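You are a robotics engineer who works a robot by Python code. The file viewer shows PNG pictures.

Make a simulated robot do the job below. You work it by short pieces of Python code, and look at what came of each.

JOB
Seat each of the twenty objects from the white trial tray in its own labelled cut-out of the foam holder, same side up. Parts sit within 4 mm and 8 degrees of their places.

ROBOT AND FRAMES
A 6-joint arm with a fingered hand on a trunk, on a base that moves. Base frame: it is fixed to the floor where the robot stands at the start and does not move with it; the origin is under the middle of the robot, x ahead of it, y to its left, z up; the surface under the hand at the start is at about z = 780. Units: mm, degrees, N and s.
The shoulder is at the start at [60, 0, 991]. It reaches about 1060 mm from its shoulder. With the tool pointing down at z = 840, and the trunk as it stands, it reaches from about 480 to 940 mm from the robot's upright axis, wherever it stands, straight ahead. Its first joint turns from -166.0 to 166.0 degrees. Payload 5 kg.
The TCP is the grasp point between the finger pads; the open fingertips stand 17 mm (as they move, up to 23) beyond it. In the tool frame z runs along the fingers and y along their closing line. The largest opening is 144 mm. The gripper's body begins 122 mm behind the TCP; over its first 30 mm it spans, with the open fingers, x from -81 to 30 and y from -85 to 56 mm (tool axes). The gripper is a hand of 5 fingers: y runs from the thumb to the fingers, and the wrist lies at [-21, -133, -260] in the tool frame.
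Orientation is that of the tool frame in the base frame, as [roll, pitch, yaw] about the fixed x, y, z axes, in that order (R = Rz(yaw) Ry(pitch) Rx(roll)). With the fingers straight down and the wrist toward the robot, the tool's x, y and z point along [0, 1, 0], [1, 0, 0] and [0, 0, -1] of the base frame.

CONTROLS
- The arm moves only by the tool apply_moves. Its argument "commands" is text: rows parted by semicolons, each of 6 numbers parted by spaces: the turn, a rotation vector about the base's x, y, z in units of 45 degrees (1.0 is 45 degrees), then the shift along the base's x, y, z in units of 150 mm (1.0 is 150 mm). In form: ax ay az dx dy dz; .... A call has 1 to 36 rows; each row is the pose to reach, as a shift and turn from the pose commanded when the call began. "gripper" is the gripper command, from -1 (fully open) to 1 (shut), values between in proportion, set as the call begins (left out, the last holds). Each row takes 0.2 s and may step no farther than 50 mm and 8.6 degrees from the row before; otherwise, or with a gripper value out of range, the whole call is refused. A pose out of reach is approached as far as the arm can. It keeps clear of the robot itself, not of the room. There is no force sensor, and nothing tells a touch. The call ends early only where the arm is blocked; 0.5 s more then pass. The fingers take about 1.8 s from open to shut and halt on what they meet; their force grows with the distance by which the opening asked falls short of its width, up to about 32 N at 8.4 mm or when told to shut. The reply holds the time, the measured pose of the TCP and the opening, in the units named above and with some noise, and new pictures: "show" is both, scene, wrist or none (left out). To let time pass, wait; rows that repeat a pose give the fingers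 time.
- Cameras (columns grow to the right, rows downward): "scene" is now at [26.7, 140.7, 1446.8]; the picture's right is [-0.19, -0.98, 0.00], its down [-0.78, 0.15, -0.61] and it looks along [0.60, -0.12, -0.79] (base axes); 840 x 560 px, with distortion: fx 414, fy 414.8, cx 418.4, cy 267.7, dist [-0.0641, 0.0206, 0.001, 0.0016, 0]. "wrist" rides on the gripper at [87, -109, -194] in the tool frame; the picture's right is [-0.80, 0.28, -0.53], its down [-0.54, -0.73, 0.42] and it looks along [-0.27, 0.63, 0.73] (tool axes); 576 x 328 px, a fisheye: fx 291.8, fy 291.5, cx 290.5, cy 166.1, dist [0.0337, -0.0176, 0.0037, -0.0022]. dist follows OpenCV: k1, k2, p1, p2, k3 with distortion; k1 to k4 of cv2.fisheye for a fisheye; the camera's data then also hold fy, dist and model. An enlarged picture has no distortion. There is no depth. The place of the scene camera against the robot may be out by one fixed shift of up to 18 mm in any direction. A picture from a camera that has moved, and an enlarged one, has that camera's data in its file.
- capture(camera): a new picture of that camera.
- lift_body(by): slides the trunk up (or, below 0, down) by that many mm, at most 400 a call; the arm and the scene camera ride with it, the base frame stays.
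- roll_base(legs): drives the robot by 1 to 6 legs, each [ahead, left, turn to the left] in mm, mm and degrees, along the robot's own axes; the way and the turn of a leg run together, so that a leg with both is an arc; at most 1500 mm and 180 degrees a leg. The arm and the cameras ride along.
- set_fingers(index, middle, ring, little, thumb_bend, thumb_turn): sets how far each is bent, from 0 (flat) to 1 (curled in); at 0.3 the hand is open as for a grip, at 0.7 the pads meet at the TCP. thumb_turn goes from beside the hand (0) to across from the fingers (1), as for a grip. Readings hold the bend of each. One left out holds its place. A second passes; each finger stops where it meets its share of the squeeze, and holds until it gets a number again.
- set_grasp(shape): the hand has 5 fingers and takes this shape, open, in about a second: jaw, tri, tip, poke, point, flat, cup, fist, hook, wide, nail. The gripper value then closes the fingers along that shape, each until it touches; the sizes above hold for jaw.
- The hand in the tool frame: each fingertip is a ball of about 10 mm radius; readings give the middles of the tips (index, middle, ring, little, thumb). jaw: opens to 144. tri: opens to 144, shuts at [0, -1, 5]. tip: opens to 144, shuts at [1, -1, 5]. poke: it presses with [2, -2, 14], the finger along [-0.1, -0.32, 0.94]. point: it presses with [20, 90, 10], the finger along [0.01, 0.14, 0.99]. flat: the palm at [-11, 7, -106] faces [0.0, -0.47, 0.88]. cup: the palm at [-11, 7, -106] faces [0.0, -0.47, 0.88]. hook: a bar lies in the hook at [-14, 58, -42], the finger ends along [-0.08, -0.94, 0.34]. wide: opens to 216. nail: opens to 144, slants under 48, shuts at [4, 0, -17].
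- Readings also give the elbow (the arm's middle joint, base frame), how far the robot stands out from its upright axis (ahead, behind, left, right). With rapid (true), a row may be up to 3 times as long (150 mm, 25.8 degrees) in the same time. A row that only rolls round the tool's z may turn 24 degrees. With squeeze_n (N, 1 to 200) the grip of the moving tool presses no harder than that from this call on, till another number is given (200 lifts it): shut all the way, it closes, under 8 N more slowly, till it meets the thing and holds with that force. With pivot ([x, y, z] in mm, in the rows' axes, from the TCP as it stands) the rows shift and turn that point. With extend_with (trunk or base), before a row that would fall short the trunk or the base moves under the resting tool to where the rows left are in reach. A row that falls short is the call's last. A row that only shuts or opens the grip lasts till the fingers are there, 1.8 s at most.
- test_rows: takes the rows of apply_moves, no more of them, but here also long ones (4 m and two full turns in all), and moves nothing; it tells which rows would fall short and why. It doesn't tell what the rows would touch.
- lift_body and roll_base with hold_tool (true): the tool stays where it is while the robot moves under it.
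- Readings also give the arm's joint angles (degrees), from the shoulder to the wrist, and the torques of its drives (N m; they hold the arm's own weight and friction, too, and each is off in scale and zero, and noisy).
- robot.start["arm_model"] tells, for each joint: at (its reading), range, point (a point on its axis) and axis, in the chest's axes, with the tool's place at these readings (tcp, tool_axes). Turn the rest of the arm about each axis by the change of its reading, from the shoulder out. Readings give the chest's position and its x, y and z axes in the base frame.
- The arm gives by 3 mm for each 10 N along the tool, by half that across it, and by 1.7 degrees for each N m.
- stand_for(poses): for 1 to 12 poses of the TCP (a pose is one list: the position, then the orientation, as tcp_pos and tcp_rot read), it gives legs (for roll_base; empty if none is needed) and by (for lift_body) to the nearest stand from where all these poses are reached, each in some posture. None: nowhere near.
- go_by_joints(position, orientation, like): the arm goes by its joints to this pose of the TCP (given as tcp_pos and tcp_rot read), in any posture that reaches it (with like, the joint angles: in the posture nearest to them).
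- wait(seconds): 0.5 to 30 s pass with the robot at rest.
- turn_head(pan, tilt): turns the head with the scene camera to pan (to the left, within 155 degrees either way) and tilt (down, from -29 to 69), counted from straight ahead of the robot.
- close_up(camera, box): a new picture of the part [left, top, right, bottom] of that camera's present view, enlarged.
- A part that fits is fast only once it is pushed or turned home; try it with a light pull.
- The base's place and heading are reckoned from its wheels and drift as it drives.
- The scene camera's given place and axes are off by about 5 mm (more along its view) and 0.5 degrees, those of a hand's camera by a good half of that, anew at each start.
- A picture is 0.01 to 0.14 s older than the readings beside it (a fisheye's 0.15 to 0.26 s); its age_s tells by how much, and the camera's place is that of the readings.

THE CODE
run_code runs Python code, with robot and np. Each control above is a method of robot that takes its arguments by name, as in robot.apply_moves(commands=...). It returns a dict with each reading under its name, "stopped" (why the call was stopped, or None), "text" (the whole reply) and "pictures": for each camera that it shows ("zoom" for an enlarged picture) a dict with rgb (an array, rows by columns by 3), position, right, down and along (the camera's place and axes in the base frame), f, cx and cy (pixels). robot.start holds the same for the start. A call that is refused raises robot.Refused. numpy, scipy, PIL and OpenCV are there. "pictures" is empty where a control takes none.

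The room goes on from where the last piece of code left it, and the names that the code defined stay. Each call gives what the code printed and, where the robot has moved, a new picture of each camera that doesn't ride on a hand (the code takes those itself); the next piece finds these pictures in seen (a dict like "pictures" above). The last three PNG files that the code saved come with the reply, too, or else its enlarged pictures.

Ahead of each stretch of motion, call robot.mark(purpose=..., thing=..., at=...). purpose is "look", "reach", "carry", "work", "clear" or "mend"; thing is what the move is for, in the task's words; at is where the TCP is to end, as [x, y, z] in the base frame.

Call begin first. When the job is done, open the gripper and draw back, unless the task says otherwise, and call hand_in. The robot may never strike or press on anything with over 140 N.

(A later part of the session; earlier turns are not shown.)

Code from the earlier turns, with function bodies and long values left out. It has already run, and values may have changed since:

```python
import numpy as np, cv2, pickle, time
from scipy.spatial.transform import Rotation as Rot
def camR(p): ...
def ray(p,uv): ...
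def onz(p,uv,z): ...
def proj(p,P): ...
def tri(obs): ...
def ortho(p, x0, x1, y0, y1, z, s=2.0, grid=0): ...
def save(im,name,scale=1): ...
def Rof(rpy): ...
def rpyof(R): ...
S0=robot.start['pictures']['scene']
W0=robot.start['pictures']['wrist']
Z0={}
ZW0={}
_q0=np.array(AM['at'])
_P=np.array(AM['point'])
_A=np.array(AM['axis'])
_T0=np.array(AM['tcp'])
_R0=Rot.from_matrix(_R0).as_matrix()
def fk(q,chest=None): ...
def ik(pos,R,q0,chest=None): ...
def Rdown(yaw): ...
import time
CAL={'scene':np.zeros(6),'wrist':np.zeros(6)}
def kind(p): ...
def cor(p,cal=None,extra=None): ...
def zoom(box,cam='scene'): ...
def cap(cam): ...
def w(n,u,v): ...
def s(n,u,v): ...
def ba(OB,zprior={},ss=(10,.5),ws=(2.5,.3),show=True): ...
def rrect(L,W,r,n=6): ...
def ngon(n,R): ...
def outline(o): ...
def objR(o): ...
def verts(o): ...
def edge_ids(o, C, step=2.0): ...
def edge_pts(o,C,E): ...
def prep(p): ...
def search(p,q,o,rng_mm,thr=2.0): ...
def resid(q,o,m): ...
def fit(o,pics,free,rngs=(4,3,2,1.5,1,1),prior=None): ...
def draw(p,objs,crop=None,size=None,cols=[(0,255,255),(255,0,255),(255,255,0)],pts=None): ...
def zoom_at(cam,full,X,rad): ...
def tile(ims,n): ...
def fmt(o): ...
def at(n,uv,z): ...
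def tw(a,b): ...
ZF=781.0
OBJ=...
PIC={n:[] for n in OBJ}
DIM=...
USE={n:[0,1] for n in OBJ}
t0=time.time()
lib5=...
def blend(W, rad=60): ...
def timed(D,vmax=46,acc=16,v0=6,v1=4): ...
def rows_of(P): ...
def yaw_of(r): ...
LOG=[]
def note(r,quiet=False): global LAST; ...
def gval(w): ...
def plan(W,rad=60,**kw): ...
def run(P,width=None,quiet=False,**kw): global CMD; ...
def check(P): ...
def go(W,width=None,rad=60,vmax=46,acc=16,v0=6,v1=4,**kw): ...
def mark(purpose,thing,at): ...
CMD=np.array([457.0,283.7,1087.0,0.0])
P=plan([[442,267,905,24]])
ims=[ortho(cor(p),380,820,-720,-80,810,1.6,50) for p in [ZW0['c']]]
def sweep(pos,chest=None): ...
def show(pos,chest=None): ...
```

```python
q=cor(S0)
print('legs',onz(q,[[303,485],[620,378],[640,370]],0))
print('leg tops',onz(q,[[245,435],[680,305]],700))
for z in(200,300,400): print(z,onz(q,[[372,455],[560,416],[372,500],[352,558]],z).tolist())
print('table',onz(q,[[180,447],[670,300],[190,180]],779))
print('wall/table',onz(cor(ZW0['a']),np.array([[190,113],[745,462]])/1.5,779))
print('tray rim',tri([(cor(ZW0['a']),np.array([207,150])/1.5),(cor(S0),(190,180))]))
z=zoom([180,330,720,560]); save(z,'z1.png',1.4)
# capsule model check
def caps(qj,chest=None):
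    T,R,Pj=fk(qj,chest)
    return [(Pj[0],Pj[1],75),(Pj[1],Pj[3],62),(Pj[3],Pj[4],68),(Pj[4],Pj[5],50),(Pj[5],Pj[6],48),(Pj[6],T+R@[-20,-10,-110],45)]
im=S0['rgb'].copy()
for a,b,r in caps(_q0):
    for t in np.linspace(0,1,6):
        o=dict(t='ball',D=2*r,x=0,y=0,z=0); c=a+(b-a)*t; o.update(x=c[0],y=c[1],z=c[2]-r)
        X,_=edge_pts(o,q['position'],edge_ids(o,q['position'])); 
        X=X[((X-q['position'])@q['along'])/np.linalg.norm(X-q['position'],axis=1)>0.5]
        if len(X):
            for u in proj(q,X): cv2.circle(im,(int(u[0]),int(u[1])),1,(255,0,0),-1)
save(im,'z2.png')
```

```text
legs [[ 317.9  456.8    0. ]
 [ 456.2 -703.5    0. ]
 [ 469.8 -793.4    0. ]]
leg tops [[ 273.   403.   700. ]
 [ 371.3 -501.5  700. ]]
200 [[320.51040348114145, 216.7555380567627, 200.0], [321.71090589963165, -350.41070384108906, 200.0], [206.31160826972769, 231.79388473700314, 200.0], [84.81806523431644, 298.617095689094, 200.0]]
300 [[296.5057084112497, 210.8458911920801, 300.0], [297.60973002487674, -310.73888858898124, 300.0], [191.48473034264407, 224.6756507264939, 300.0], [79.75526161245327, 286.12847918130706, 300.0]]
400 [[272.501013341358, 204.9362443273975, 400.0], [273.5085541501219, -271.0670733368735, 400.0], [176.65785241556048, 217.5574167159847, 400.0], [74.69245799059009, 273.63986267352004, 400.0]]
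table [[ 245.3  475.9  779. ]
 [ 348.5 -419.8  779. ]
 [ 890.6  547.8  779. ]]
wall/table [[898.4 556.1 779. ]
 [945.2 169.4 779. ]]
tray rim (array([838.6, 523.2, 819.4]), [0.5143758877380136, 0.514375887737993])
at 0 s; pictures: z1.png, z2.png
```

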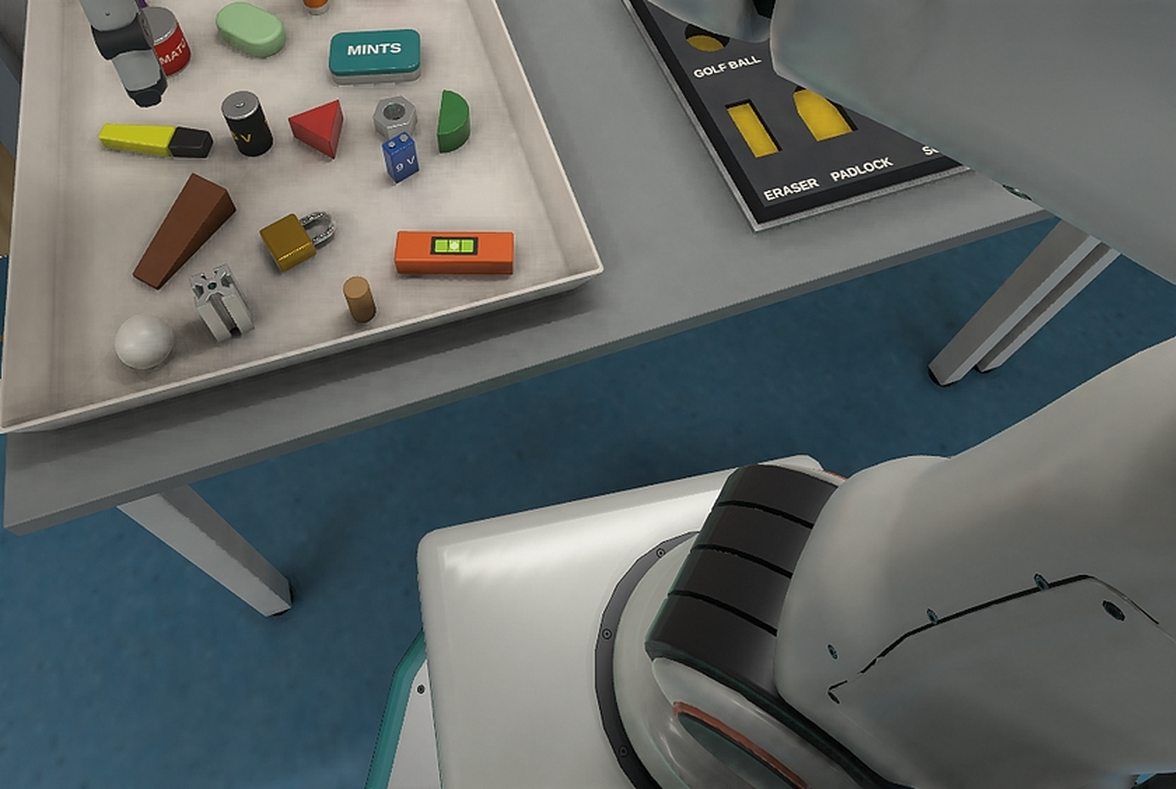

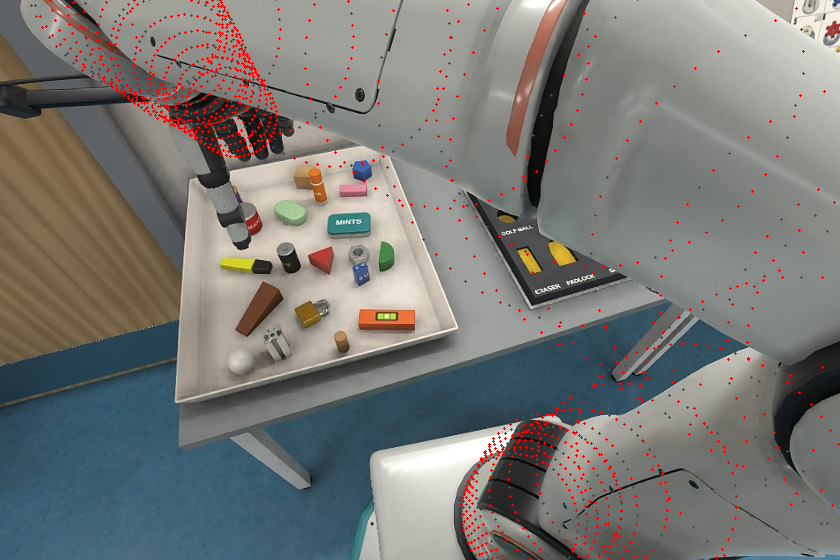

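```python
lib6=r'''
_An=np.array([a/np.linalg.norm(a) if np.linalg.norm(a)>0 else a for a in _A])
_wt=_R0.T@(_P[5]-_T0)
_az0=np.arctan2(_P[5][1]-_P[1][1],_P[5][0]-_P[1][0]); _u0=np.array([np.cos(_az0),np.sin(_az0),0])
_v1=_P[3]-_P[1];_v2=_P[5]-_P[3];L1=np.linalg.norm(_v1);L2=np.linalg.norm(_v2)
_a1=np.arctan2(_v1@_u0,_v1[2]);_a2=np.arctan2(_v2@_u0,_v2[2])
def rv(a,t):
    K=np.array([[0,-a[2],a[1]],[a[2],0,-a[0]],[-a[1],a[0],0]]); return np.eye(3)+np.sin(t)*K+(1-np.cos(t))*K@K
def ang(a,u,v):
    u=u-a*(a@u);v=v-a*(a@v); return np.arctan2(a@np.cross(u,v),u@v)
def wrap(a): return (np.asarray(a)+180)%360-180
def aik(pos,R,base=(0,0,0,991),sign=1):
    # base: x y heading chest-z
    Rb=rv(np.array([0,0,1.]),np.radians(base[2])); R=Rb.T@R; p=Rb.T@(np.array(pos,float)-[base[0],base[1],base[3]])
    W=p+R@_wt-_P[1]; az=np.arctan2(W[1],W[0]); r=np.hypot(W[0],W[1]); d=np.hypot(r,W[2])
    if d>L1+L2 or d<abs(L1-L2): return None
    e=np.arccos((d*d-L1*L1-L2*L2)/(2*L1*L2)); a1=np.arctan2(r,W[2])-np.arctan2(L2*np.sin(e),L1+L2*np.cos(e))
    d1=-(az-_az0);d2=a1-_a1;d4=e-(_a2-_a1)
    Rw=(rv(_An[0],d1)@rv(_An[1],d2)@rv(_An[3],d4)).T@R@_R0.T
    a,b,c=_An[4],_An[5],_An[6]; t=Rw@c
    ab=a@b; al=(ab*(b@c)-a@t)/(ab*ab-1); be=(ab*(a@t)-b@c)/(ab*ab-1); x=np.cross(a,b)
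    g=np.sqrt(max(0,1-al*al-be*be-2*al*be*ab)/(x@x))
    for s_ in(1,-1):
        z=al*a+be*b+s_*g*x; d6=ang(b,c,z); d5=ang(a,z,t); R7=(rv(a,d5)@rv(b,d6)).T@Rw; d7=ang(c,b,R7@b)
        q=wrap(_q0+np.degrees([d1,d2,0,d4,d5,d6,d7]))
        if q[5]*sign>=0: break
    return q
def marg(q):
    if q is None: return -99
    return min(q[3]-20,147-q[3],164-abs(q[4]),abs(q[5])-14,164-abs(q[5]),172-abs(q[6]))
'''
open('lib6.py','w').write(lib6); exec(lib6)
print(aik([442,267,803],Rdown(-156)), aik([480,-240,820],Rdown(-84)))
h=6.8
HO=dict(eraser=(474,-167),padlock=(482,-240),soap=(492,-319),mints=(503,-409),hl=(513,-487),wedge=(522,-562),level=(532,-633),
 ball=(598,-163),nut=(607,-247),cube=(618,-330),triangle=(625,-420),half=(637,-516),pentagon=(650,-615),glue=(690,-150),tomato=(699,-226),profile=(709,-312),dbat=(718,-386),cork=(727,-460),spool=(735,-535),v9=(744,-610))
def pairs(n):
    o=OBJ[n]; y=o.get('yaw',0)
    if o['t'] in('cyl','ball'): return None
    if n in('eraser','soap','mints','level'): return [(y+a,h+b) for a in(90,-90) for b in(90,-90)]
    if n=='v9': return [(y+a,h+b) for a in(90,-90) for b in(0,180)]
    if n in('padlock','hl'): return [(y+a,h+a) for a in(90,-90)]
    if n=='wedge': return [(y+a,h+180+a) for a in(90,-90)]
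    if n in('cube','profile'): return [(y+90*a,h+90*b) for a in range(4) for b in range(4)]
    if n=='nut': return [(y+30+60*a,h+60*b) for a in range(6) for b in range(6)]
    if n=='triangle': return [(y+120*a,h+120*b) for a in range(3) for b in range(3)]
    if n=='pentagon': return [(y+72*a,h+72*b) for a in range(5) for b in range(5)]
    if n=='half': return [(y+a,h+a) for a in(0,180)]
def best(n,base,sign=1):
    o=OBJ[n]; zg=ZF+max(o.get('H',30)-12,20); pr=pairs(n)
    A=lambda y:marg(aik([o['x'],o['y'],zg],Rdown(y),base,sign)); B=lambda y:marg(aik([*HO[n],zg+18],Rdown(y),base,sign))
    if pr is None:
        a=max((A(y),y) for y in range(-90,91,30)); b=max((B(y),y) for y in range(-90,1,30)); return min(a[0],b[0]),a[1],b[1]
    ca={y:A(y) for y in set(p[0] for p in pr)};cb={y:B(y) for y in set(p[1] for p in pr)}
    return max((min(ca[a],cb[b]),float(wrap(a)),float(wrap(b))) for a,b in pr)
for base in [(0,0,0,991),(50,-80,0,991),(50,-80,0,900),(80,-60,0,900),(30,-100,0,900),(100,-50,0,870),(0,-120,0,900)]:
    print(base,' '.join('%s:%d'%(n,best(n,base)[0]) for n in OBJ))
    print('      flip',' '.join('%s:%d'%(n,best(n,base,-1)[0]) for n in ('hl','half','wedge','padlock','level')))
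```

```text
[-34.6  35.6   0.   87.8 -31.3 114.  151.3] [ 15.7   6.6   0.  127.7 -67.   51.5  93.9]
(0, 0, 0, 991) ball:41 profile:40 cork:27 level:3 padlock:19 wedge:-2 v9:-99 nut:56 half:34 triangle:37 dbat:42 hl:-6 mints:16 soap:25 tomato:47 glue:44 spool:24 eraser:14 cube:35 pentagon:30
      flip hl:11 half:-15 wedge:-2 padlock:19 level:5
(50, -80, 0, 991) ball:31 profile:50 cork:34 level:-3 padlock:8 wedge:0 v9:2 nut:43 half:40 triangle:40 dbat:54 hl:5 mints:17 soap:12 tomato:40 glue:50 spool:31 eraser:7 cube:38 pentagon:37
      flip hl:13 half:-9 wedge:0 padlock:8 level:17
(50, -80, 0, 900) ball:36 profile:44 cork:39 level:1 padlock:14 wedge:10 v9:-99 nut:39 half:49 triangle:44 dbat:57 hl:13 mints:25 soap:18 tomato:43 glue:53 spool:32 eraser:13 cube:40 pentagon:30
      flip hl:5 half:-2 wedge:-13 padlock:12 level:5
(80, -60, 0, 900) ball:30 profile:45 cork:33 level:-2 padlock:10 wedge:10 v9:-99 nut:42 half:43 triangle:37 dbat:58 hl:17 mints:23 soap:14 tomato:46 glue:52 spool:38 eraser:8 cube:35 pentagon:30
      flip hl:13 half:-3 wedge:-15 padlock:9 level:4
(30, -100, 0, 900) ball:40 profile:42 cork:44 level:6 padlock:17 wedge:11 v9:-99 nut:45 half:47 triangle:50 dbat:54 hl:10 mints:27 soap:20 tomato:44 glue:46 spool:17 eraser:16 cube:31 pentagon:32
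      flip hl:3 half:0 wedge:-12 padlock:12 level:6
(100, -50, 0, 870) ball:29 profile:40 cork:32 level:-1 padlock:10 wedge:15 v9:-99 nut:39 half:41 triangle:35 dbat:56 hl:10 mints:23 soap:15 tomato:49 glue:51 spool:42 eraser:8 cube:36 pentagon:31
      flip hl:8 half:-1 wedge:-15 padlock:7 level:0
(0, -120, 0, 900) ball:47 profile:42 cork:39 level:11 padlock:21 wedge:13 v9:-99 nut:52 half:44 triangle:57 dbat:46 hl:6 mints:30 soap:18 tomato:33 glue:40 spool:-99 eraser:22 cube:10 pentagon:34
      flip hl:1 half:1 wedge:-10 padlock:10 level:6
at 0 s; pictures: none, as the robot has not moved
```

```python
def pathq(P,base=None,sign=1):
    base=BASE if base is None else base
    Q=[aik(p[:3],Rdown(p[3]),base,sign) for p in P]
    if any(q is None for q in Q): return 'unreachable'
    Q=np.array(Q); return 'min margin %.0f, largest joint step %.0f'%(min(marg(q) for q in Q),np.abs(np.diff(Q,axis=0)).max() if len(Q)>1 else 0)
BASE=(0.5,0.8,0,991)
P=plan([[442,267,885,-156]]); print(len(P),pathq(P),check(P))
mark('reach','padlock',[442,267,803])
r=note(robot.set_grasp(shape='tri')); print(r['fingertips'])
r=run(P,width=66); print(r['text'])
W1=cap('wrist'); save(W1,'w.png',2)
print(W1['position'],W1['age_s'])
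```

```text
23 min margin 28, largest joint step 7 every row is in reach
fingertips at the last pose, as now bent (base frame): [[372.0, 226.0, 880.0], [361.0, 248.0, 879.0], [351.0, 269.0, 885.0], [344.0, 290.0, 911.0], [518.0, 301.0, 882.0]]
t 0.9 stop None cmd [ 457.   283.7 1087.     0. ] tcp [456.6, 284.3, 1087.2] [-180.0, 0.1, 89.8] w 143.4 q [-44.9, -12.7, 0.0, 107.7, -49.0, 71.1, 34.4] chest [0.5, 0.9, 991.0]
   tips [[12.5, 79.9, 4.8], [-12.3, 82.3, 6.7], [-0.2, -83.3, 3.6]] bend [0.3, 0.3, 0.93, 0.93, 0.31, 0.97]
[[12.5, 79.9, 4.8], [-12.3, 82.3, 6.7], [-36.7, -10.0, -73.4], [-51.8, -11.9, -81.4], [-0.2, -83.3, 3.6]]
t 6.7 stop None cmd [ 442.  267.  885. -156.] tcp [442.0, 268.0, 885.4] [-179.9, 0.0, -65.8] w 65.6 q [-34.5, 29.6, 0.0, 84.6, -39.3, 127.8, 144.0] chest [1.0, 0.5, 991.0]
   tips [[12.2, 43.2, 5.8], [-13.1, 43.6, 5.0], [0.2, -44.2, 4.4]] bend [0.51, 0.52, 0.95, 0.96, 0.52, 1.0]
time: 6.7
tcp_pos: [442.0, 268.0, 885.4]
tcp_rot: [-179.9, 0.0, -65.8]
width: 65.6
shape: tri
bend: [0.51, 0.52, 0.95, 0.96, 0.52, 1.0]
fingertips: [[12.2, 43.2, 5.8], [-13.1, 43.6, 5.0], [-34.9, -10.4, -79.2], [-51.9, -11.3, -87.6], [0.2, -44.2, 4.4]]
joint angles: [-34.5, 29.6, 0.0, 84.6, -39.3, 127.8, 144.0]
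joint torques: [-0.25, -27.48, 1.17, -12.15, 0.3, 1.86, 0.1]
elbow: [231.9, 117.5, 1278.0]
joints allow a turn about the tool's z of: [30.0, -170.0]
trunk travel left (down, up): [-400.0, 190.0]
robot x, y, heading: [0.7, 1.8, -0.0]
stands out: [620.0, 319.0, 405.0, 319.0]
chest position: [1.0, 0.5, 991.0]
chest axes: [[1.0, 0.0, -0.0009], [0.0, 1.0, -0.0014], [0.0009, 0.0014, 1.0]]
head pan, tilt: [-10.8, 52.4]
[ 576.   233.3 1079. ] 0.171
at 7 s; pictures: scene, w.png
```

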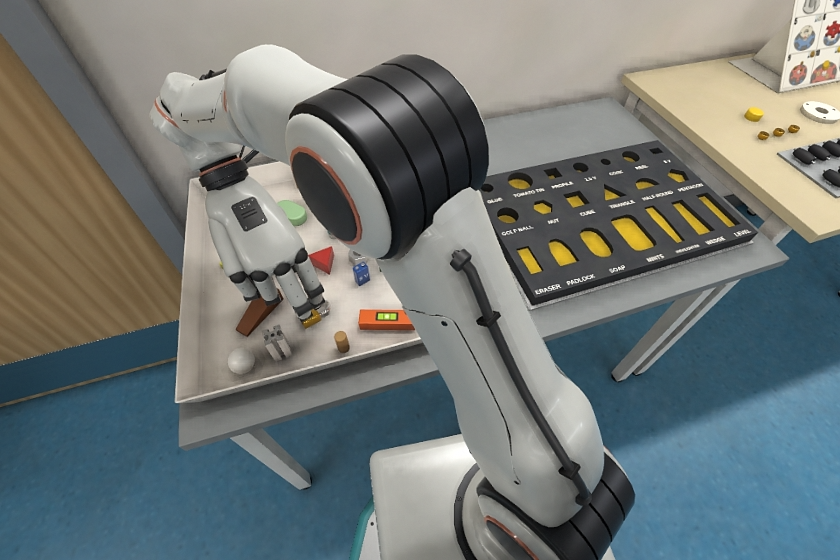

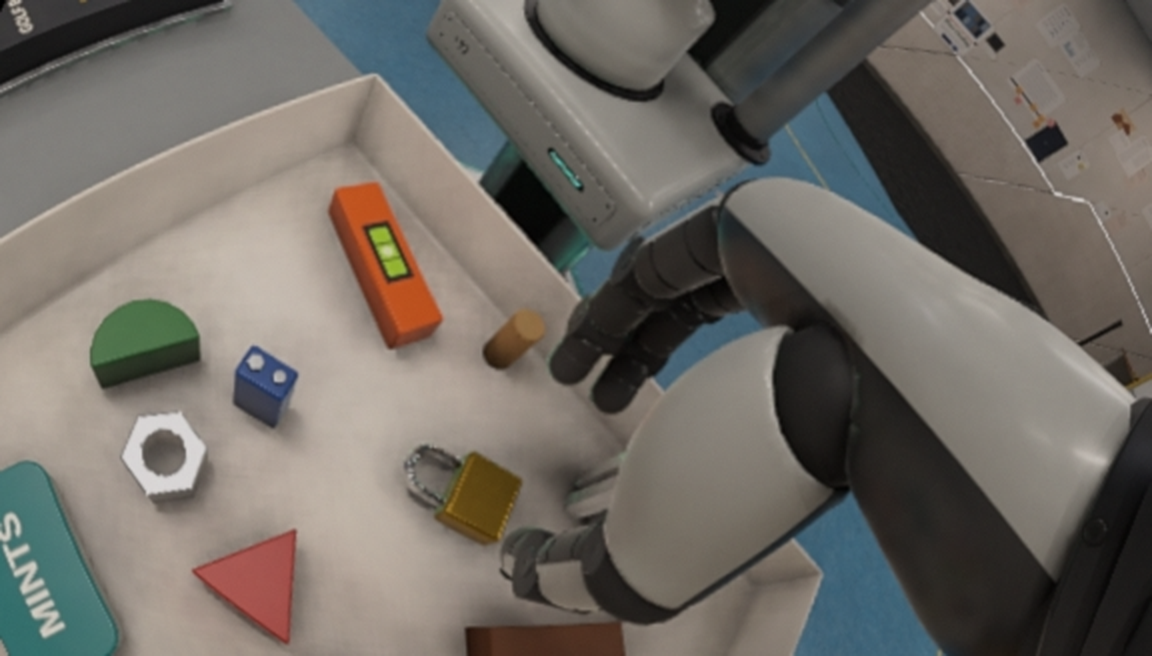

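```python
S1=cap('scene'); print(S1['position'],S1['along'].tolist(),S0['along'].tolist())
H1={}
for n,b in dict(a=[480,150,620,243],b=[560,135,700,228],c=[490,215,630,308],d=[570,185,710,278],e=[630,165,770,258]).items(): H1[n]=zoom(b)
Hall=zoom([470,120,780,320])
save(ortho(cor(Hall),370,790,-710,-90,810,2.2,50),'z1.png')
VIEWS={n:[PIC[n][i] for i in USE[n]] for n in OBJ}
P1={}
for n in ['padlock','cork','level','v9','half','nut','triangle']:
    o=OBJ[n]; c=[o['x'],o['y'],ZF+o.get('H',43)/2]; rad=max(o.get('L',0),o.get('H',0),o.get('D',0),2*o.get('R',0))/2+22
    P1[n]=zoom_at('wrist',W1,c,rad)
save(tile([draw(P1[n],OBJ[n],1.5,380) for n in P1],4),'z2.png')
```

```text
[  27.6  141.3 1446.8] [0.5983, -0.1158, -0.7928] [0.5988, -0.1154, -0.7925]
at 7 s; pictures: z1.png, z2.png
```

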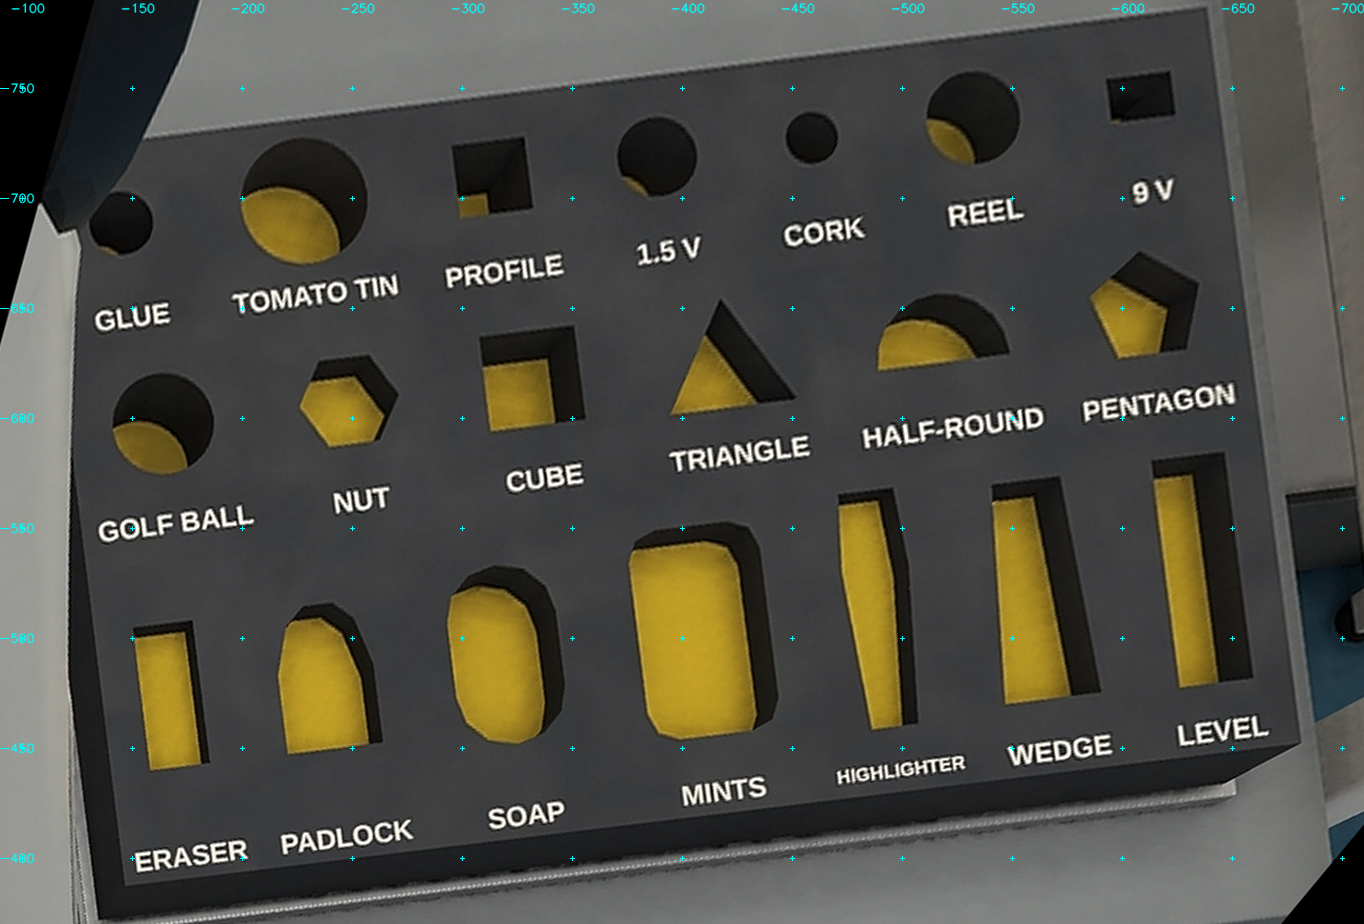

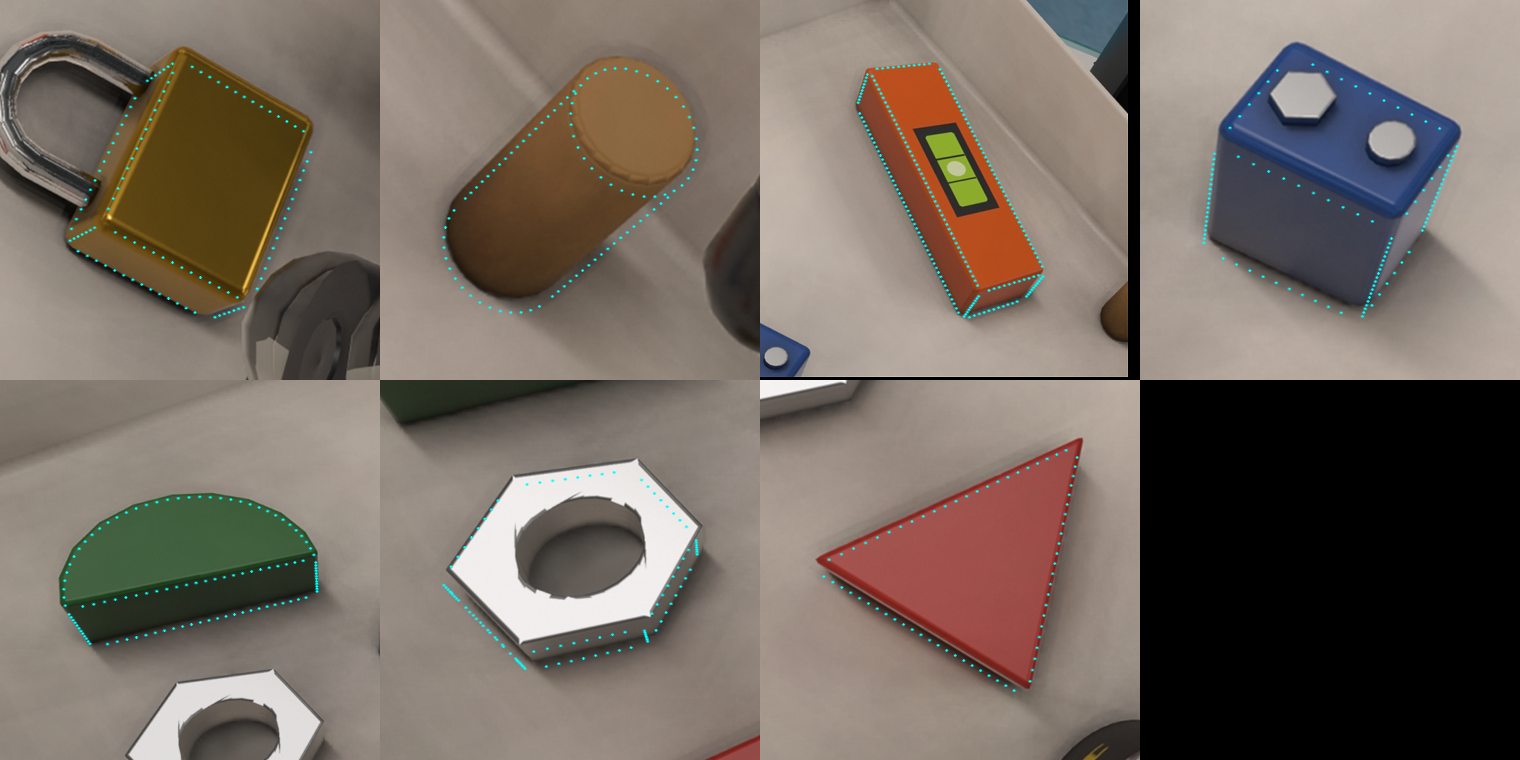

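```python
lib7=r'''
_outline0=outline
def outline(o):
    if o['t']=='wedge': return np.array([[o['L']/2,-o['W']/2],[o['L']/2,o['W']/2],[-o['L']/2,o['W0']/2],[-o['L']/2,-o['W0']/2]])
    if o['t']=='pad':
        L,W=o['L'],o['W']; a=np.array([[0,.5],[o['s'],.5],[L-o['e'],o['W1']/W/2],[L,o['W2']/W/2]])*[1,W]
        return np.vstack([a*[1,-1],a[::-1]])-[L/2,0]
    if o['t']=='dee':
        R=o['R'];c=o['c'];a=np.linspace(-np.pi/2,np.pi/2,19)
        return np.vstack([[-c,-R],np.c_[R*np.cos(a),R*np.sin(a)],[-c,R]])-[(R-c)/2,0]
    return _outline0(o)
def joint(items,G,rngs=(2,1.5,1),frame_sig=(0.25,0.04),calfree=True,verbose=True):
    # items: list of (obj, free, pics, shared) ; shared maps an obj key to a key of G (shared values)
    idx={};x=[];sig=[];x0=[]
    def add(k,v,s,c=None):
        if k not in idx: idx[k]=len(x);x.append(float(v));sig.append(s);x0.append(float(v) if c is None else c)
    for cam,s in(('scene',(10,.5)),('wrist',(2.5,.3))):
        for i in range(6): add((cam,i),CAL[cam][i],s[i//3] if calfree else 1e-4,0. if calfree else None)
    fk_=lambda p:(p['cam'],)+tuple(np.round(p['position'],1))+tuple(np.round(p['along'],4))
    for n,(o,free,pics,sh) in enumerate(items):
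        for k in free: add((n,k),o.get(k,0),10)
        for k,g in sh.items(): add(('G',g),G[g],5)
        for p in pics:
            for i in range(6): add((fk_(p),i),p.get('extra',np.zeros(6))[i],p.get('fsig',frame_sig)[i//3],0.)
    x=np.array(x);sig=np.array(sig);x0=np.array(x0)
    def push():
        for cam in CAL: CAL[cam]=np.array([x[idx[cam,i]] for i in range(6)])
        for n,(o,free,pics,sh) in enumerate(items):
            for k in free:o[k]=float(x[idx[n,k]])
            for k,g in sh.items(): G[g]=o[k]=float(x[idx['G',g]])
            for p in pics: p['extra']=np.array([x[idx[fk_(p),i]] for i in range(6)])
    push()
    for rg in rngs:
        blocks=[]
        for n,(o,free,pics,sh) in enumerate(items):
            for p in pics:
                q=cor(p); m=search(p,q,o,rg)
                if len(m['E'])<8: continue
                r=resid(q,o,m); cols=[];J=[]
                for i in range(6):
                    e=p['extra'].copy(); e[i]+=0.02; j=(resid(cor(p,extra=e),o,m)-r)/0.02
                    J+=[j,j];cols+=[idx[p['cam'],i],idx[fk_(p),i]]
                for k in list(free)+list(sh):
                    J.append((resid(q,dict(o,**{k:o.get(k,0)+0.02}),m)-r)/0.02); cols.append(idx[n,k] if k in free else idx['G',sh[k]])
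                blocks.append((np.array(cols),np.array(J).T,r,m['w']*o.get('wt',1)))
        dx=np.zeros(len(x))
        for it in range(6):
            A=np.diag(1/sig**2);b=(x-x0)/sig**2; R=[]
            for cols,J,r,w in blocks:
                rr=r+J@dx[cols]; W=w**2/(1+(rr/max(.25,rg/4))**2)/0.8**2; R.append(rr)
                A[np.ix_(cols,cols)]+=J.T@(J*W[:,None]); b[cols]+=J.T@(W*r)
            dx=-np.linalg.solve(A,b)
        x+=dx;push()
    if verbose:
        C=np.sqrt(np.diag(np.linalg.inv(A)))
        print('median |r| %.3f'%np.median(np.abs(np.concatenate(R))),{g:(round(G[g],2),round(C[idx['G',g]],2)) for g in G if ('G',g) in idx})
        for j,cam in enumerate(('scene','wrist')): print(cam,np.round(CAL[cam],2).tolist(),'+-',np.round(C[6*j:6*j+6],2).tolist())
        if verbose>1:
            for k in idx:
                if isinstance(k[0],tuple) and k[1]==0: print(k[0][0],np.array(k[0][1:4]),np.round(x[idx[k]:idx[k]+6],2).tolist())
'''
open('lib7.py','w').write(lib7); exec(lib7)
OBJ['wedge'].update(x=467.5,y=360,L=96,W=39,W0=27,H=33,H0=3,yaw=-40.5)
OBJ['spool'].update(D=40,H=46,x=772,y=428.5,noside=1)
OBJ['padlock'].update(W=38,L=33,H=20,x=441,y=266.5)
DIM['wedge']=['L','W','W0','H','H0','yaw']
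def hp(u,v): return np.array([790-v/2.2,-90-u/2.2])
def H_(t,u,v,**k): c=hp(u,v); return dict(t=t,x=c[0],y=c[1],z=810.,H=0,hole=1,**dict(dict(yaw=6.7),**k))
HOLE=dict(glue=H_('cyl',121,223,D=29),tomato=H_('cyl',305,201,D=58),profile=H_('box',492,178,L=33,W=33),dbat=H_('cyl',657,157,D=36.5),cork=H_('cyl',812,138,D=23.5),spool=H_('cyl',973,118,D=43),
 v9=H_('box',1141,97,L=29.5,W=20.5,yaw=96.7),ball=H_('cyl',163,424,D=46),nut=H_('ngon',349,401,n=6,R=22.5,yaw=36.7),cube=H_('box',532,379,L=43,W=43),triangle=H_('ngon',729,371,n=3,R=32.5),
 half=H_('dee',940,328,R=29.5,c=1.5),pentagon=H_('ngon',1146,309,n=5,R=26),eraser=H_('box',171,696,L=65,W=27),padlock=H_('pad',327,675,L=65,W=43,s=35,e=8,W1=29,W2=12),
 soap=H_('box',506,655,L=80,W=50,r=24),mints=H_('box',703,630,L=95,W=61,r=13),hl=H_('hl',880,609,L=107,W=29,W0=21,W1=25,s=18),wedge=H_('wedge',1039,590,L=99,W=44,W0=31,H0=0,yaw=186.7),level=H_('box',1202,570,L=103,W=33))
HD={'cyl':['D'],'box':['L','W','yaw'],'ngon':['R','yaw'],'dee':['R','c','yaw'],'pad':['L','W','s','e','W1','W2','yaw'],'hl':['L','W','W0','W1','s','yaw'],'wedge':['L','W','W0','yaw']}
def inside(p,o,m=3):
    uv=proj(cor(p),verts(o)[0]);h,w=p['rgb'].shape[:2]; return (uv>m).all() and (uv<[w-m,h-m]).all()
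HV={}
for n,o in HOLE.items():
    HV[n]=[p for p in H1.values() if inside(p,o)][:1]
    HOLE[n]=o=fit(o,HV[n],['x','y']+HD[o['t']]+(['r'] if 'r' in o else []),rngs=(2.5,2,1.5,1))
    if n in('eraser','padlock','soap','mints','ball','nut','cube','triangle','profile'): HV[n].append(ZW0['c'])
    if n in('eraser',): HV[n].append(Z0['h'])
for n in P1: VIEWS[n].append(P1[n])
G=dict(ZF=781.,ZH=810.)
def ofree(o): return ['x','y']+DIM[o['t']]+(['r'] if 'r' in o else [])
def hfree(o): return ['x','y']+HD[o['t']]+(['r'] if 'r' in o else [])
def allitems(): return [(o,ofree(o),VIEWS[n],{'z':'ZF'}) for n,o in OBJ.items()]+[(o,hfree(o),HV[n],{'z':'ZH'}) for n,o in HOLE.items()]
t0=time.time(); joint(allitems(),G,rngs=(3,3,2,2,1.5,1,1),verbose=2); print(time.time()-t0)
for n,o in OBJ.items(): o.pop('q',0); print(n,fmt(o))
for n,o in HOLE.items(): o.pop('q',0); print('H',n,fmt(o))
save(tile([draw(P1[n],OBJ[n],1.5,380) for n in P1]+[draw(VIEWS['wedge'][1],OBJ['wedge'],1.2,380)],4),'z2.png')
save(tile([draw(HV[n][0],HOLE[n],1.4,260) for n in HOLE],5),'z1.png')
```

```text
median |r| 0.099 {'ZF': (781.13, np.float64(2.09)), 'ZH': (810.45, np.float64(2.1))}
scene [2.67, 8.51, -1.4, -0.16, -0.12, 0.11] +- [1.28, 1.46, 1.95, 0.06, 0.1, 0.12]
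wrist [-0.0, 1.85, -1.21, 0.35, 0.16, 0.09] +- [1.13, 0.96, 1.53, 0.09, 0.08, 0.11]
scene [  26.7  140.7 1446.8] [-0.02, 0.03, 0.02, 0.01, -0.0, -0.0]
wrist [ 347.5  372.9 1280.3] [0.03, -0.01, -0.03, -0.0, 0.01, 0.0]
wrist [ 576.   233.3 1079. ] [-0.03, 0.03, 0.02, 0.01, -0.0, -0.0]
scene [  27.6  141.3 1446.8] [0.03, -0.02, -0.03, -0.01, 0.0, 0.0]
7.285526990890503
ball x=364.2 y=379.2 D=42.8 z=781.1 
profile x=380.5 y=317.1 L=29.5 W=29.8 H=61.2 yaw=16.6 sil=0.0 z=781.1 
cork x=367.5 y=207.9 D=20.5 H=44.1 z=781.1 
level x=402.4 y=124.6 L=99.6 W=28.7 H=24.4 yaw=78.5 z=781.1 
padlock x=441.5 y=266.8 L=33.0 W=36.9 H=20.4 yaw=-66.1 z=781.1 
wedge x=466.7 y=359.4 L=96.1 W=39.4 H=33.4 H0=4.4 yaw=-39.1 z=781.1 W0=27.9 
v9 x=505.6 y=159.8 L=25.2 W=16.2 H=44.5 yaw=-62.0 z=781.1 
nut n=6.0 x=563.1 y=160.2 R=20.3 H=21.9 yaw=35.1 z=781.1 
half x=544.7 y=103.8 L=55.1 W=27.3 H=30.2 yaw=-103.5 z=781.1 
triangle n=3.0 x=560.8 y=230.9 R=29.6 H=28.5 yaw=76.5 z=781.1 
dbat x=566.9 y=296.3 D=33.8 H=57.2 z=781.1 
hl x=582.4 y=388.4 L=102.8 W=25.9 W0=16.9 W1=20.8 s=18.3 H=15.2 yaw=-107.3 z=781.1 
mints x=647.7 y=171.6 L=90.0 W=53.9 r=10.6 H=22.6 yaw=83.2 z=781.1 
soap x=712.4 y=297.0 L=77.3 W=43.2 r=19.7 H=21.4 yaw=46.4 z=781.1 
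tomato x=698.6 y=389.1 D=55.4 H=44.3 z=781.1 
glue x=745.4 y=228.4 D=26.3 H=88.8 z=781.1 
spool x=774.2 y=427.6 D=42.0 H=44.4 z=781.1 noside=1.0 
eraser x=760.5 y=152.9 L=61.8 W=24.5 H=16.4 yaw=81.2 z=781.1 
cube x=816.5 y=260.9 L=40.4 W=39.8 H=38.5 yaw=-17.2 z=781.1 
pentagon n=5.0 x=821.2 y=126.0 R=23.7 H=28.5 yaw=36.8 z=781.1 
H glue x=688.3 y=-145.0 z=810.5 H=0.0 hole=1.0 yaw=6.7 D=29.0 
H tomato x=698.4 y=-228.0 z=810.5 H=0.0 hole=1.0 yaw=6.7 D=57.3 
H profile x=709.0 y=-313.2 z=810.5 H=0.0 hole=1.0 yaw=6.8 L=32.7 W=33.0 
H dbat x=717.9 y=-387.8 z=810.5 H=0.0 hole=1.0 yaw=6.7 D=36.1 
H cork x=726.5 y=-457.8 z=810.5 H=0.0 hole=1.0 yaw=6.7 D=23.6 
H spool x=735.5 y=-530.7 z=810.5 H=0.0 hole=1.0 yaw=6.7 D=42.2 
H v9 x=744.8 y=-606.5 z=810.5 H=0.0 hole=1.0 yaw=97.0 L=29.2 W=20.0 
H ball x=596.9 y=-164.0 z=810.5 H=0.0 hole=1.0 yaw=6.7 D=45.8 
H nut x=607.2 y=-248.2 z=810.5 H=0.0 hole=1.0 yaw=37.0 n=6.0 R=22.6 
H cube x=617.3 y=-331.1 z=810.5 H=0.0 hole=1.0 yaw=7.0 L=43.1 W=43.4 
H triangle x=620.6 y=-420.2 z=810.5 H=0.0 hole=1.0 yaw=7.0 n=3.0 R=33.2 
H half x=639.8 y=-515.5 z=810.5 H=0.0 hole=1.0 yaw=7.1 R=29.7 c=1.3 
H pentagon x=649.0 y=-608.8 z=810.5 H=0.0 hole=1.0 yaw=7.1 n=5.0 R=26.0 
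H eraser x=473.2 y=-167.6 z=810.5 H=0.0 hole=1.0 yaw=7.0 L=65.6 W=27.2 
H padlock x=481.6 y=-237.8 z=810.5 H=0.0 hole=1.0 yaw=7.1 L=65.9 W=43.4 s=35.9 e=8.1 W1=30.9 W2=13.3 
H soap x=491.5 y=-319.1 z=810.5 H=0.0 hole=1.0 yaw=7.1 L=80.9 W=49.5 r=24.8 
H mints x=502.5 y=-408.5 z=810.5 H=0.0 hole=1.0 yaw=7.0 L=95.5 W=59.6 r=15.4 
H hl x=512.3 y=-488.3 z=810.5 H=0.0 hole=1.0 yaw=7.0 L=107.6 W=30.3 W0=21.0 W1=24.9 s=18.5 
H wedge x=521.0 y=-559.9 z=810.5 H=0.0 hole=1.0 yaw=187.0 L=99.7 W=43.6 W0=31.1 H0=0.0 
H level x=529.9 y=-633.2 z=810.5 H=0.0 hole=1.0 yaw=7.0 L=103.7 W=33.3
at 7 s; pictures: z2.png, z1.png
```

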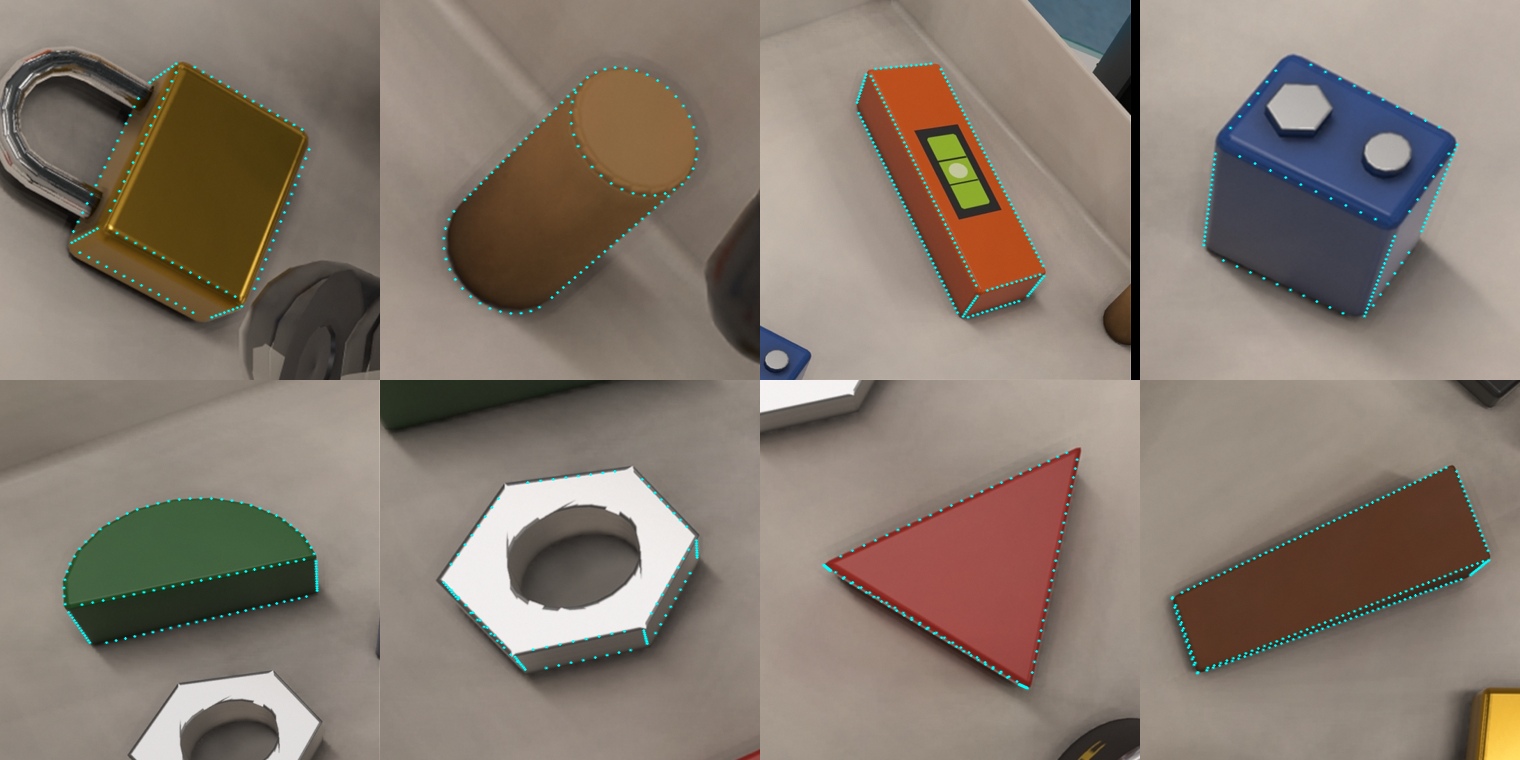

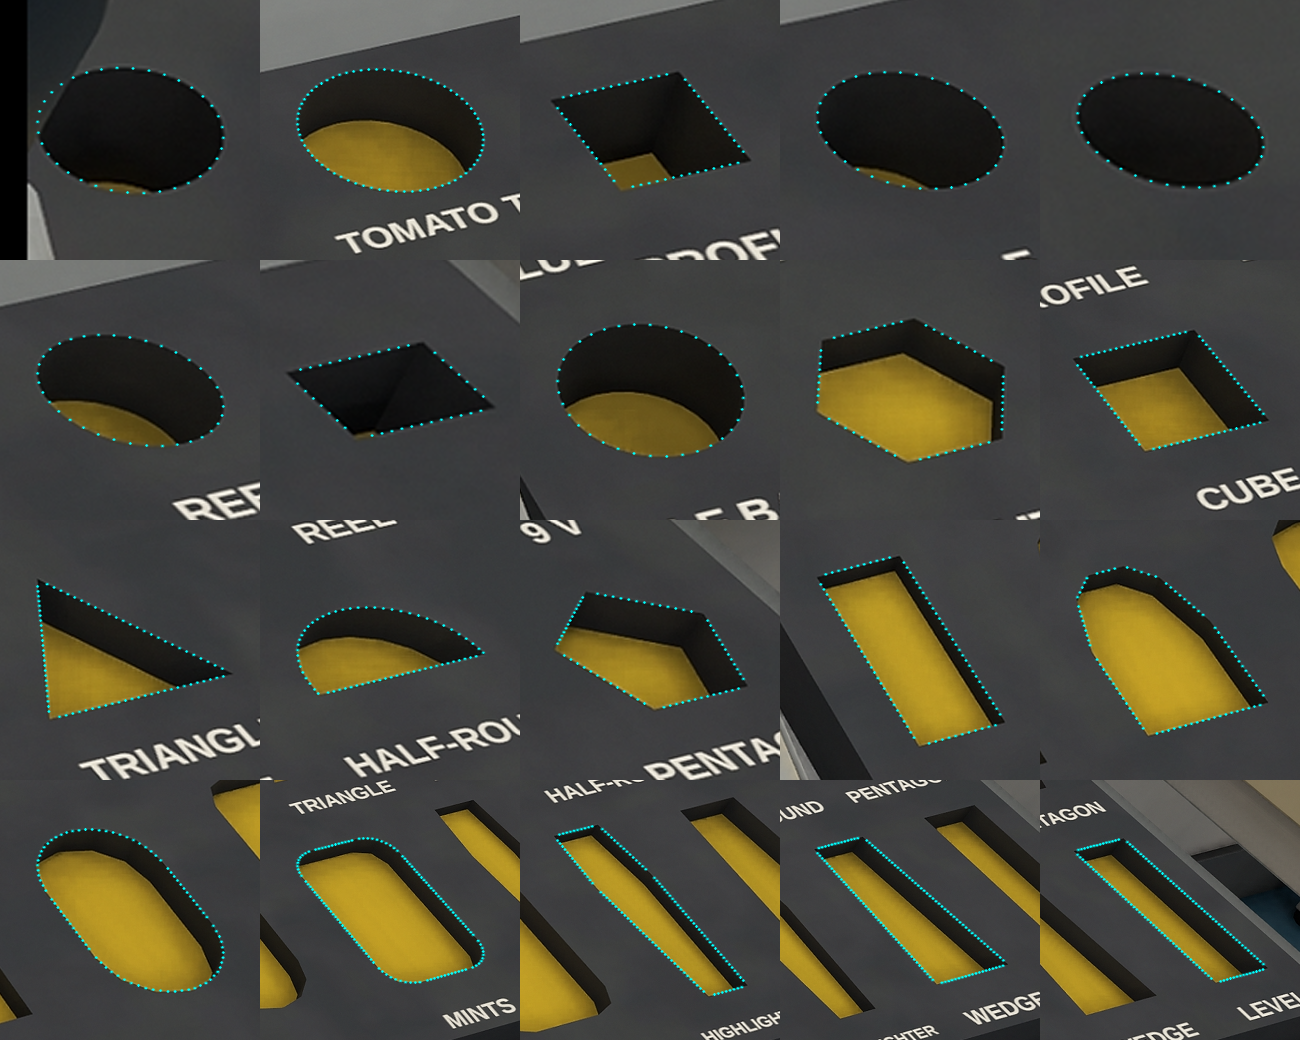

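```python
def yellow(im):
    im=im.astype(int); return (im[...,0]-im[...,2]>35)&(im[...,1]-im[...,2]>25)
def polymask(p,V):
    m=np.zeros(p['rgb'].shape[:2],np.uint8); cv2.fillPoly(m,[(proj(cor(p),V)*16).astype(np.int32)],1,shift=4); return m>0
DEP={}
for n,o in HOLE.items():
    p=HV[n][0]; T=verts(o)[0]; m=polymask(p,T); Y=yellow(p['rgb'])&m
    ds=np.arange(3,35,.25); e=[((polymask(p,T-[0,0,d])&m)^Y).sum() for d in ds]; DEP[n]=ds[np.argmin(e)]
    print(n,DEP[n],'H %.1f'%OBJ[n].get('H',43),int(Y.sum()),end=' | ')
# tool pose from the hand camera's given pose
def Tcam(p): return Rot.from_matrix(camR(p).T).as_matrix(),np.array(p['position'],float)
Ms=[]
for p,pos,rot in[(W0,robot.start['tcp_pos'],robot.start['tcp_rot']),(W1,LAST['tcp_pos'],LAST['tcp_rot'])]:
    Rc,c=Tcam(p); R=Rof(rot); print(); print(R.T@(c-pos),np.round(R.T@Rc,4).T.tolist())
ZT=zoom([235,130,345,320],'wrist')
tips=np.array(LAST['fingertips'])@Rof(LAST['tcp_rot']).T+LAST['tcp_pos']
balls=[dict(t='ball',D=20,x=t[0],y=t[1],z=t[2]-10) for t in tips[[0,1,4]]]
ZS=zoom([250,250,390,343])
save(np.hstack([cv2.resize(draw(ZT,balls),(846,846)),cv2.resize(draw(ZS,balls),(1260,846))[:,200:1000]]),'z1.png')
```

```text
glue 24.25 H 88.8 54 | tomato 21.0 H 44.3 5175 | profile 24.0 H 61.2 524 | dbat 24.25 H 57.2 128 | cork 17.0 H 44.1 0 | spool 19.5 H 44.4 912 | v9 20.75 H 44.5 7 | ball 24.0 H 43.0 3169 | nut 10.25 H 21.9 4540 | cube 16.0 H 38.5 4412 | triangle 12.0 H 28.5 3182 | half 12.25 H 30.2 3071 | pentagon 12.25 H 28.5 3213 | eraser 6.75 H 16.4 10178 | padlock 9.0 H 20.4 13730 | soap 12.0 H 21.4 16347 | mints 11.0 H 22.6 24320 | hl 7.0 H 15.2 10799 | wedge 11.0 H 33.4 11331 | level 12.0 H 24.4 8246 | 
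[  88.5 -109.3 -193.6] [[-0.7948, 0.2869, -0.5348], [-0.5448, -0.7255, 0.4205], [-0.2673, 0.6256, 0.7329]]

[  86.6 -108.3 -193.4] [[-0.7974, 0.2837, -0.5327], [-0.542, -0.7248, 0.4253], [-0.2654, 0.6278, 0.7317]]
at 7 s; pictures: z1.png
```

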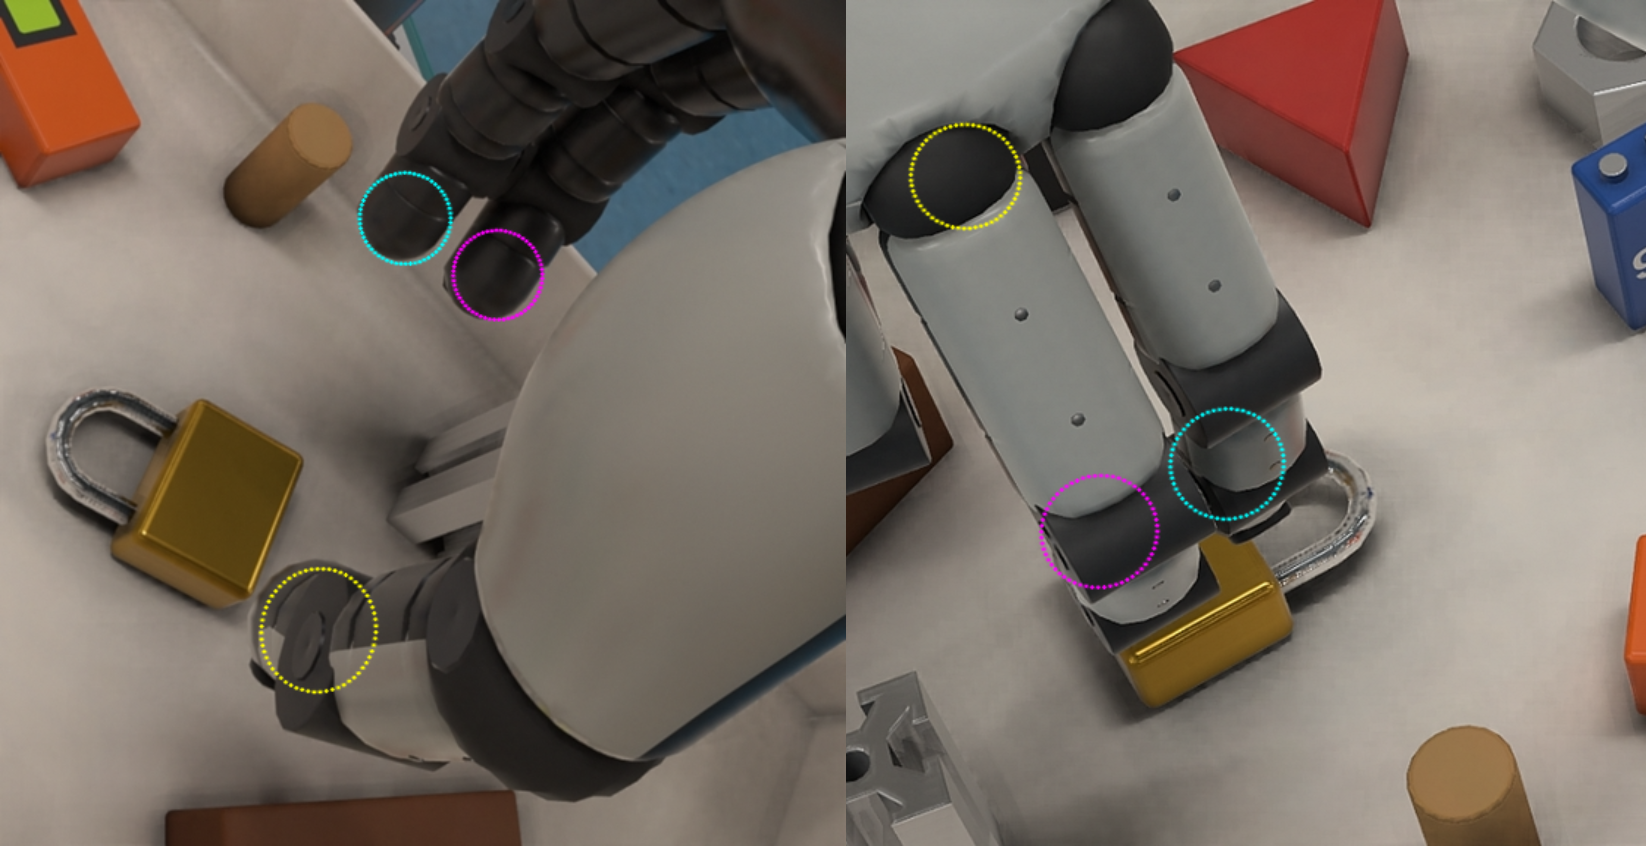

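```python
ZS=zoom([195,225,375,345])
Rt=Rof(LAST['tcp_rot']);Tt=np.array(LAST['tcp_pos'])
im=cv2.resize(ZS['rgb'],None,fx=1.6,fy=1.6,interpolation=cv2.INTER_CUBIC)
save(im,'z1.png')
ZT2=zoom([260,70,400,220],'wrist'); save(ZT2,'z2.png',1.5)
```

```text
at 7 s; pictures: z1.png, z2.png
```

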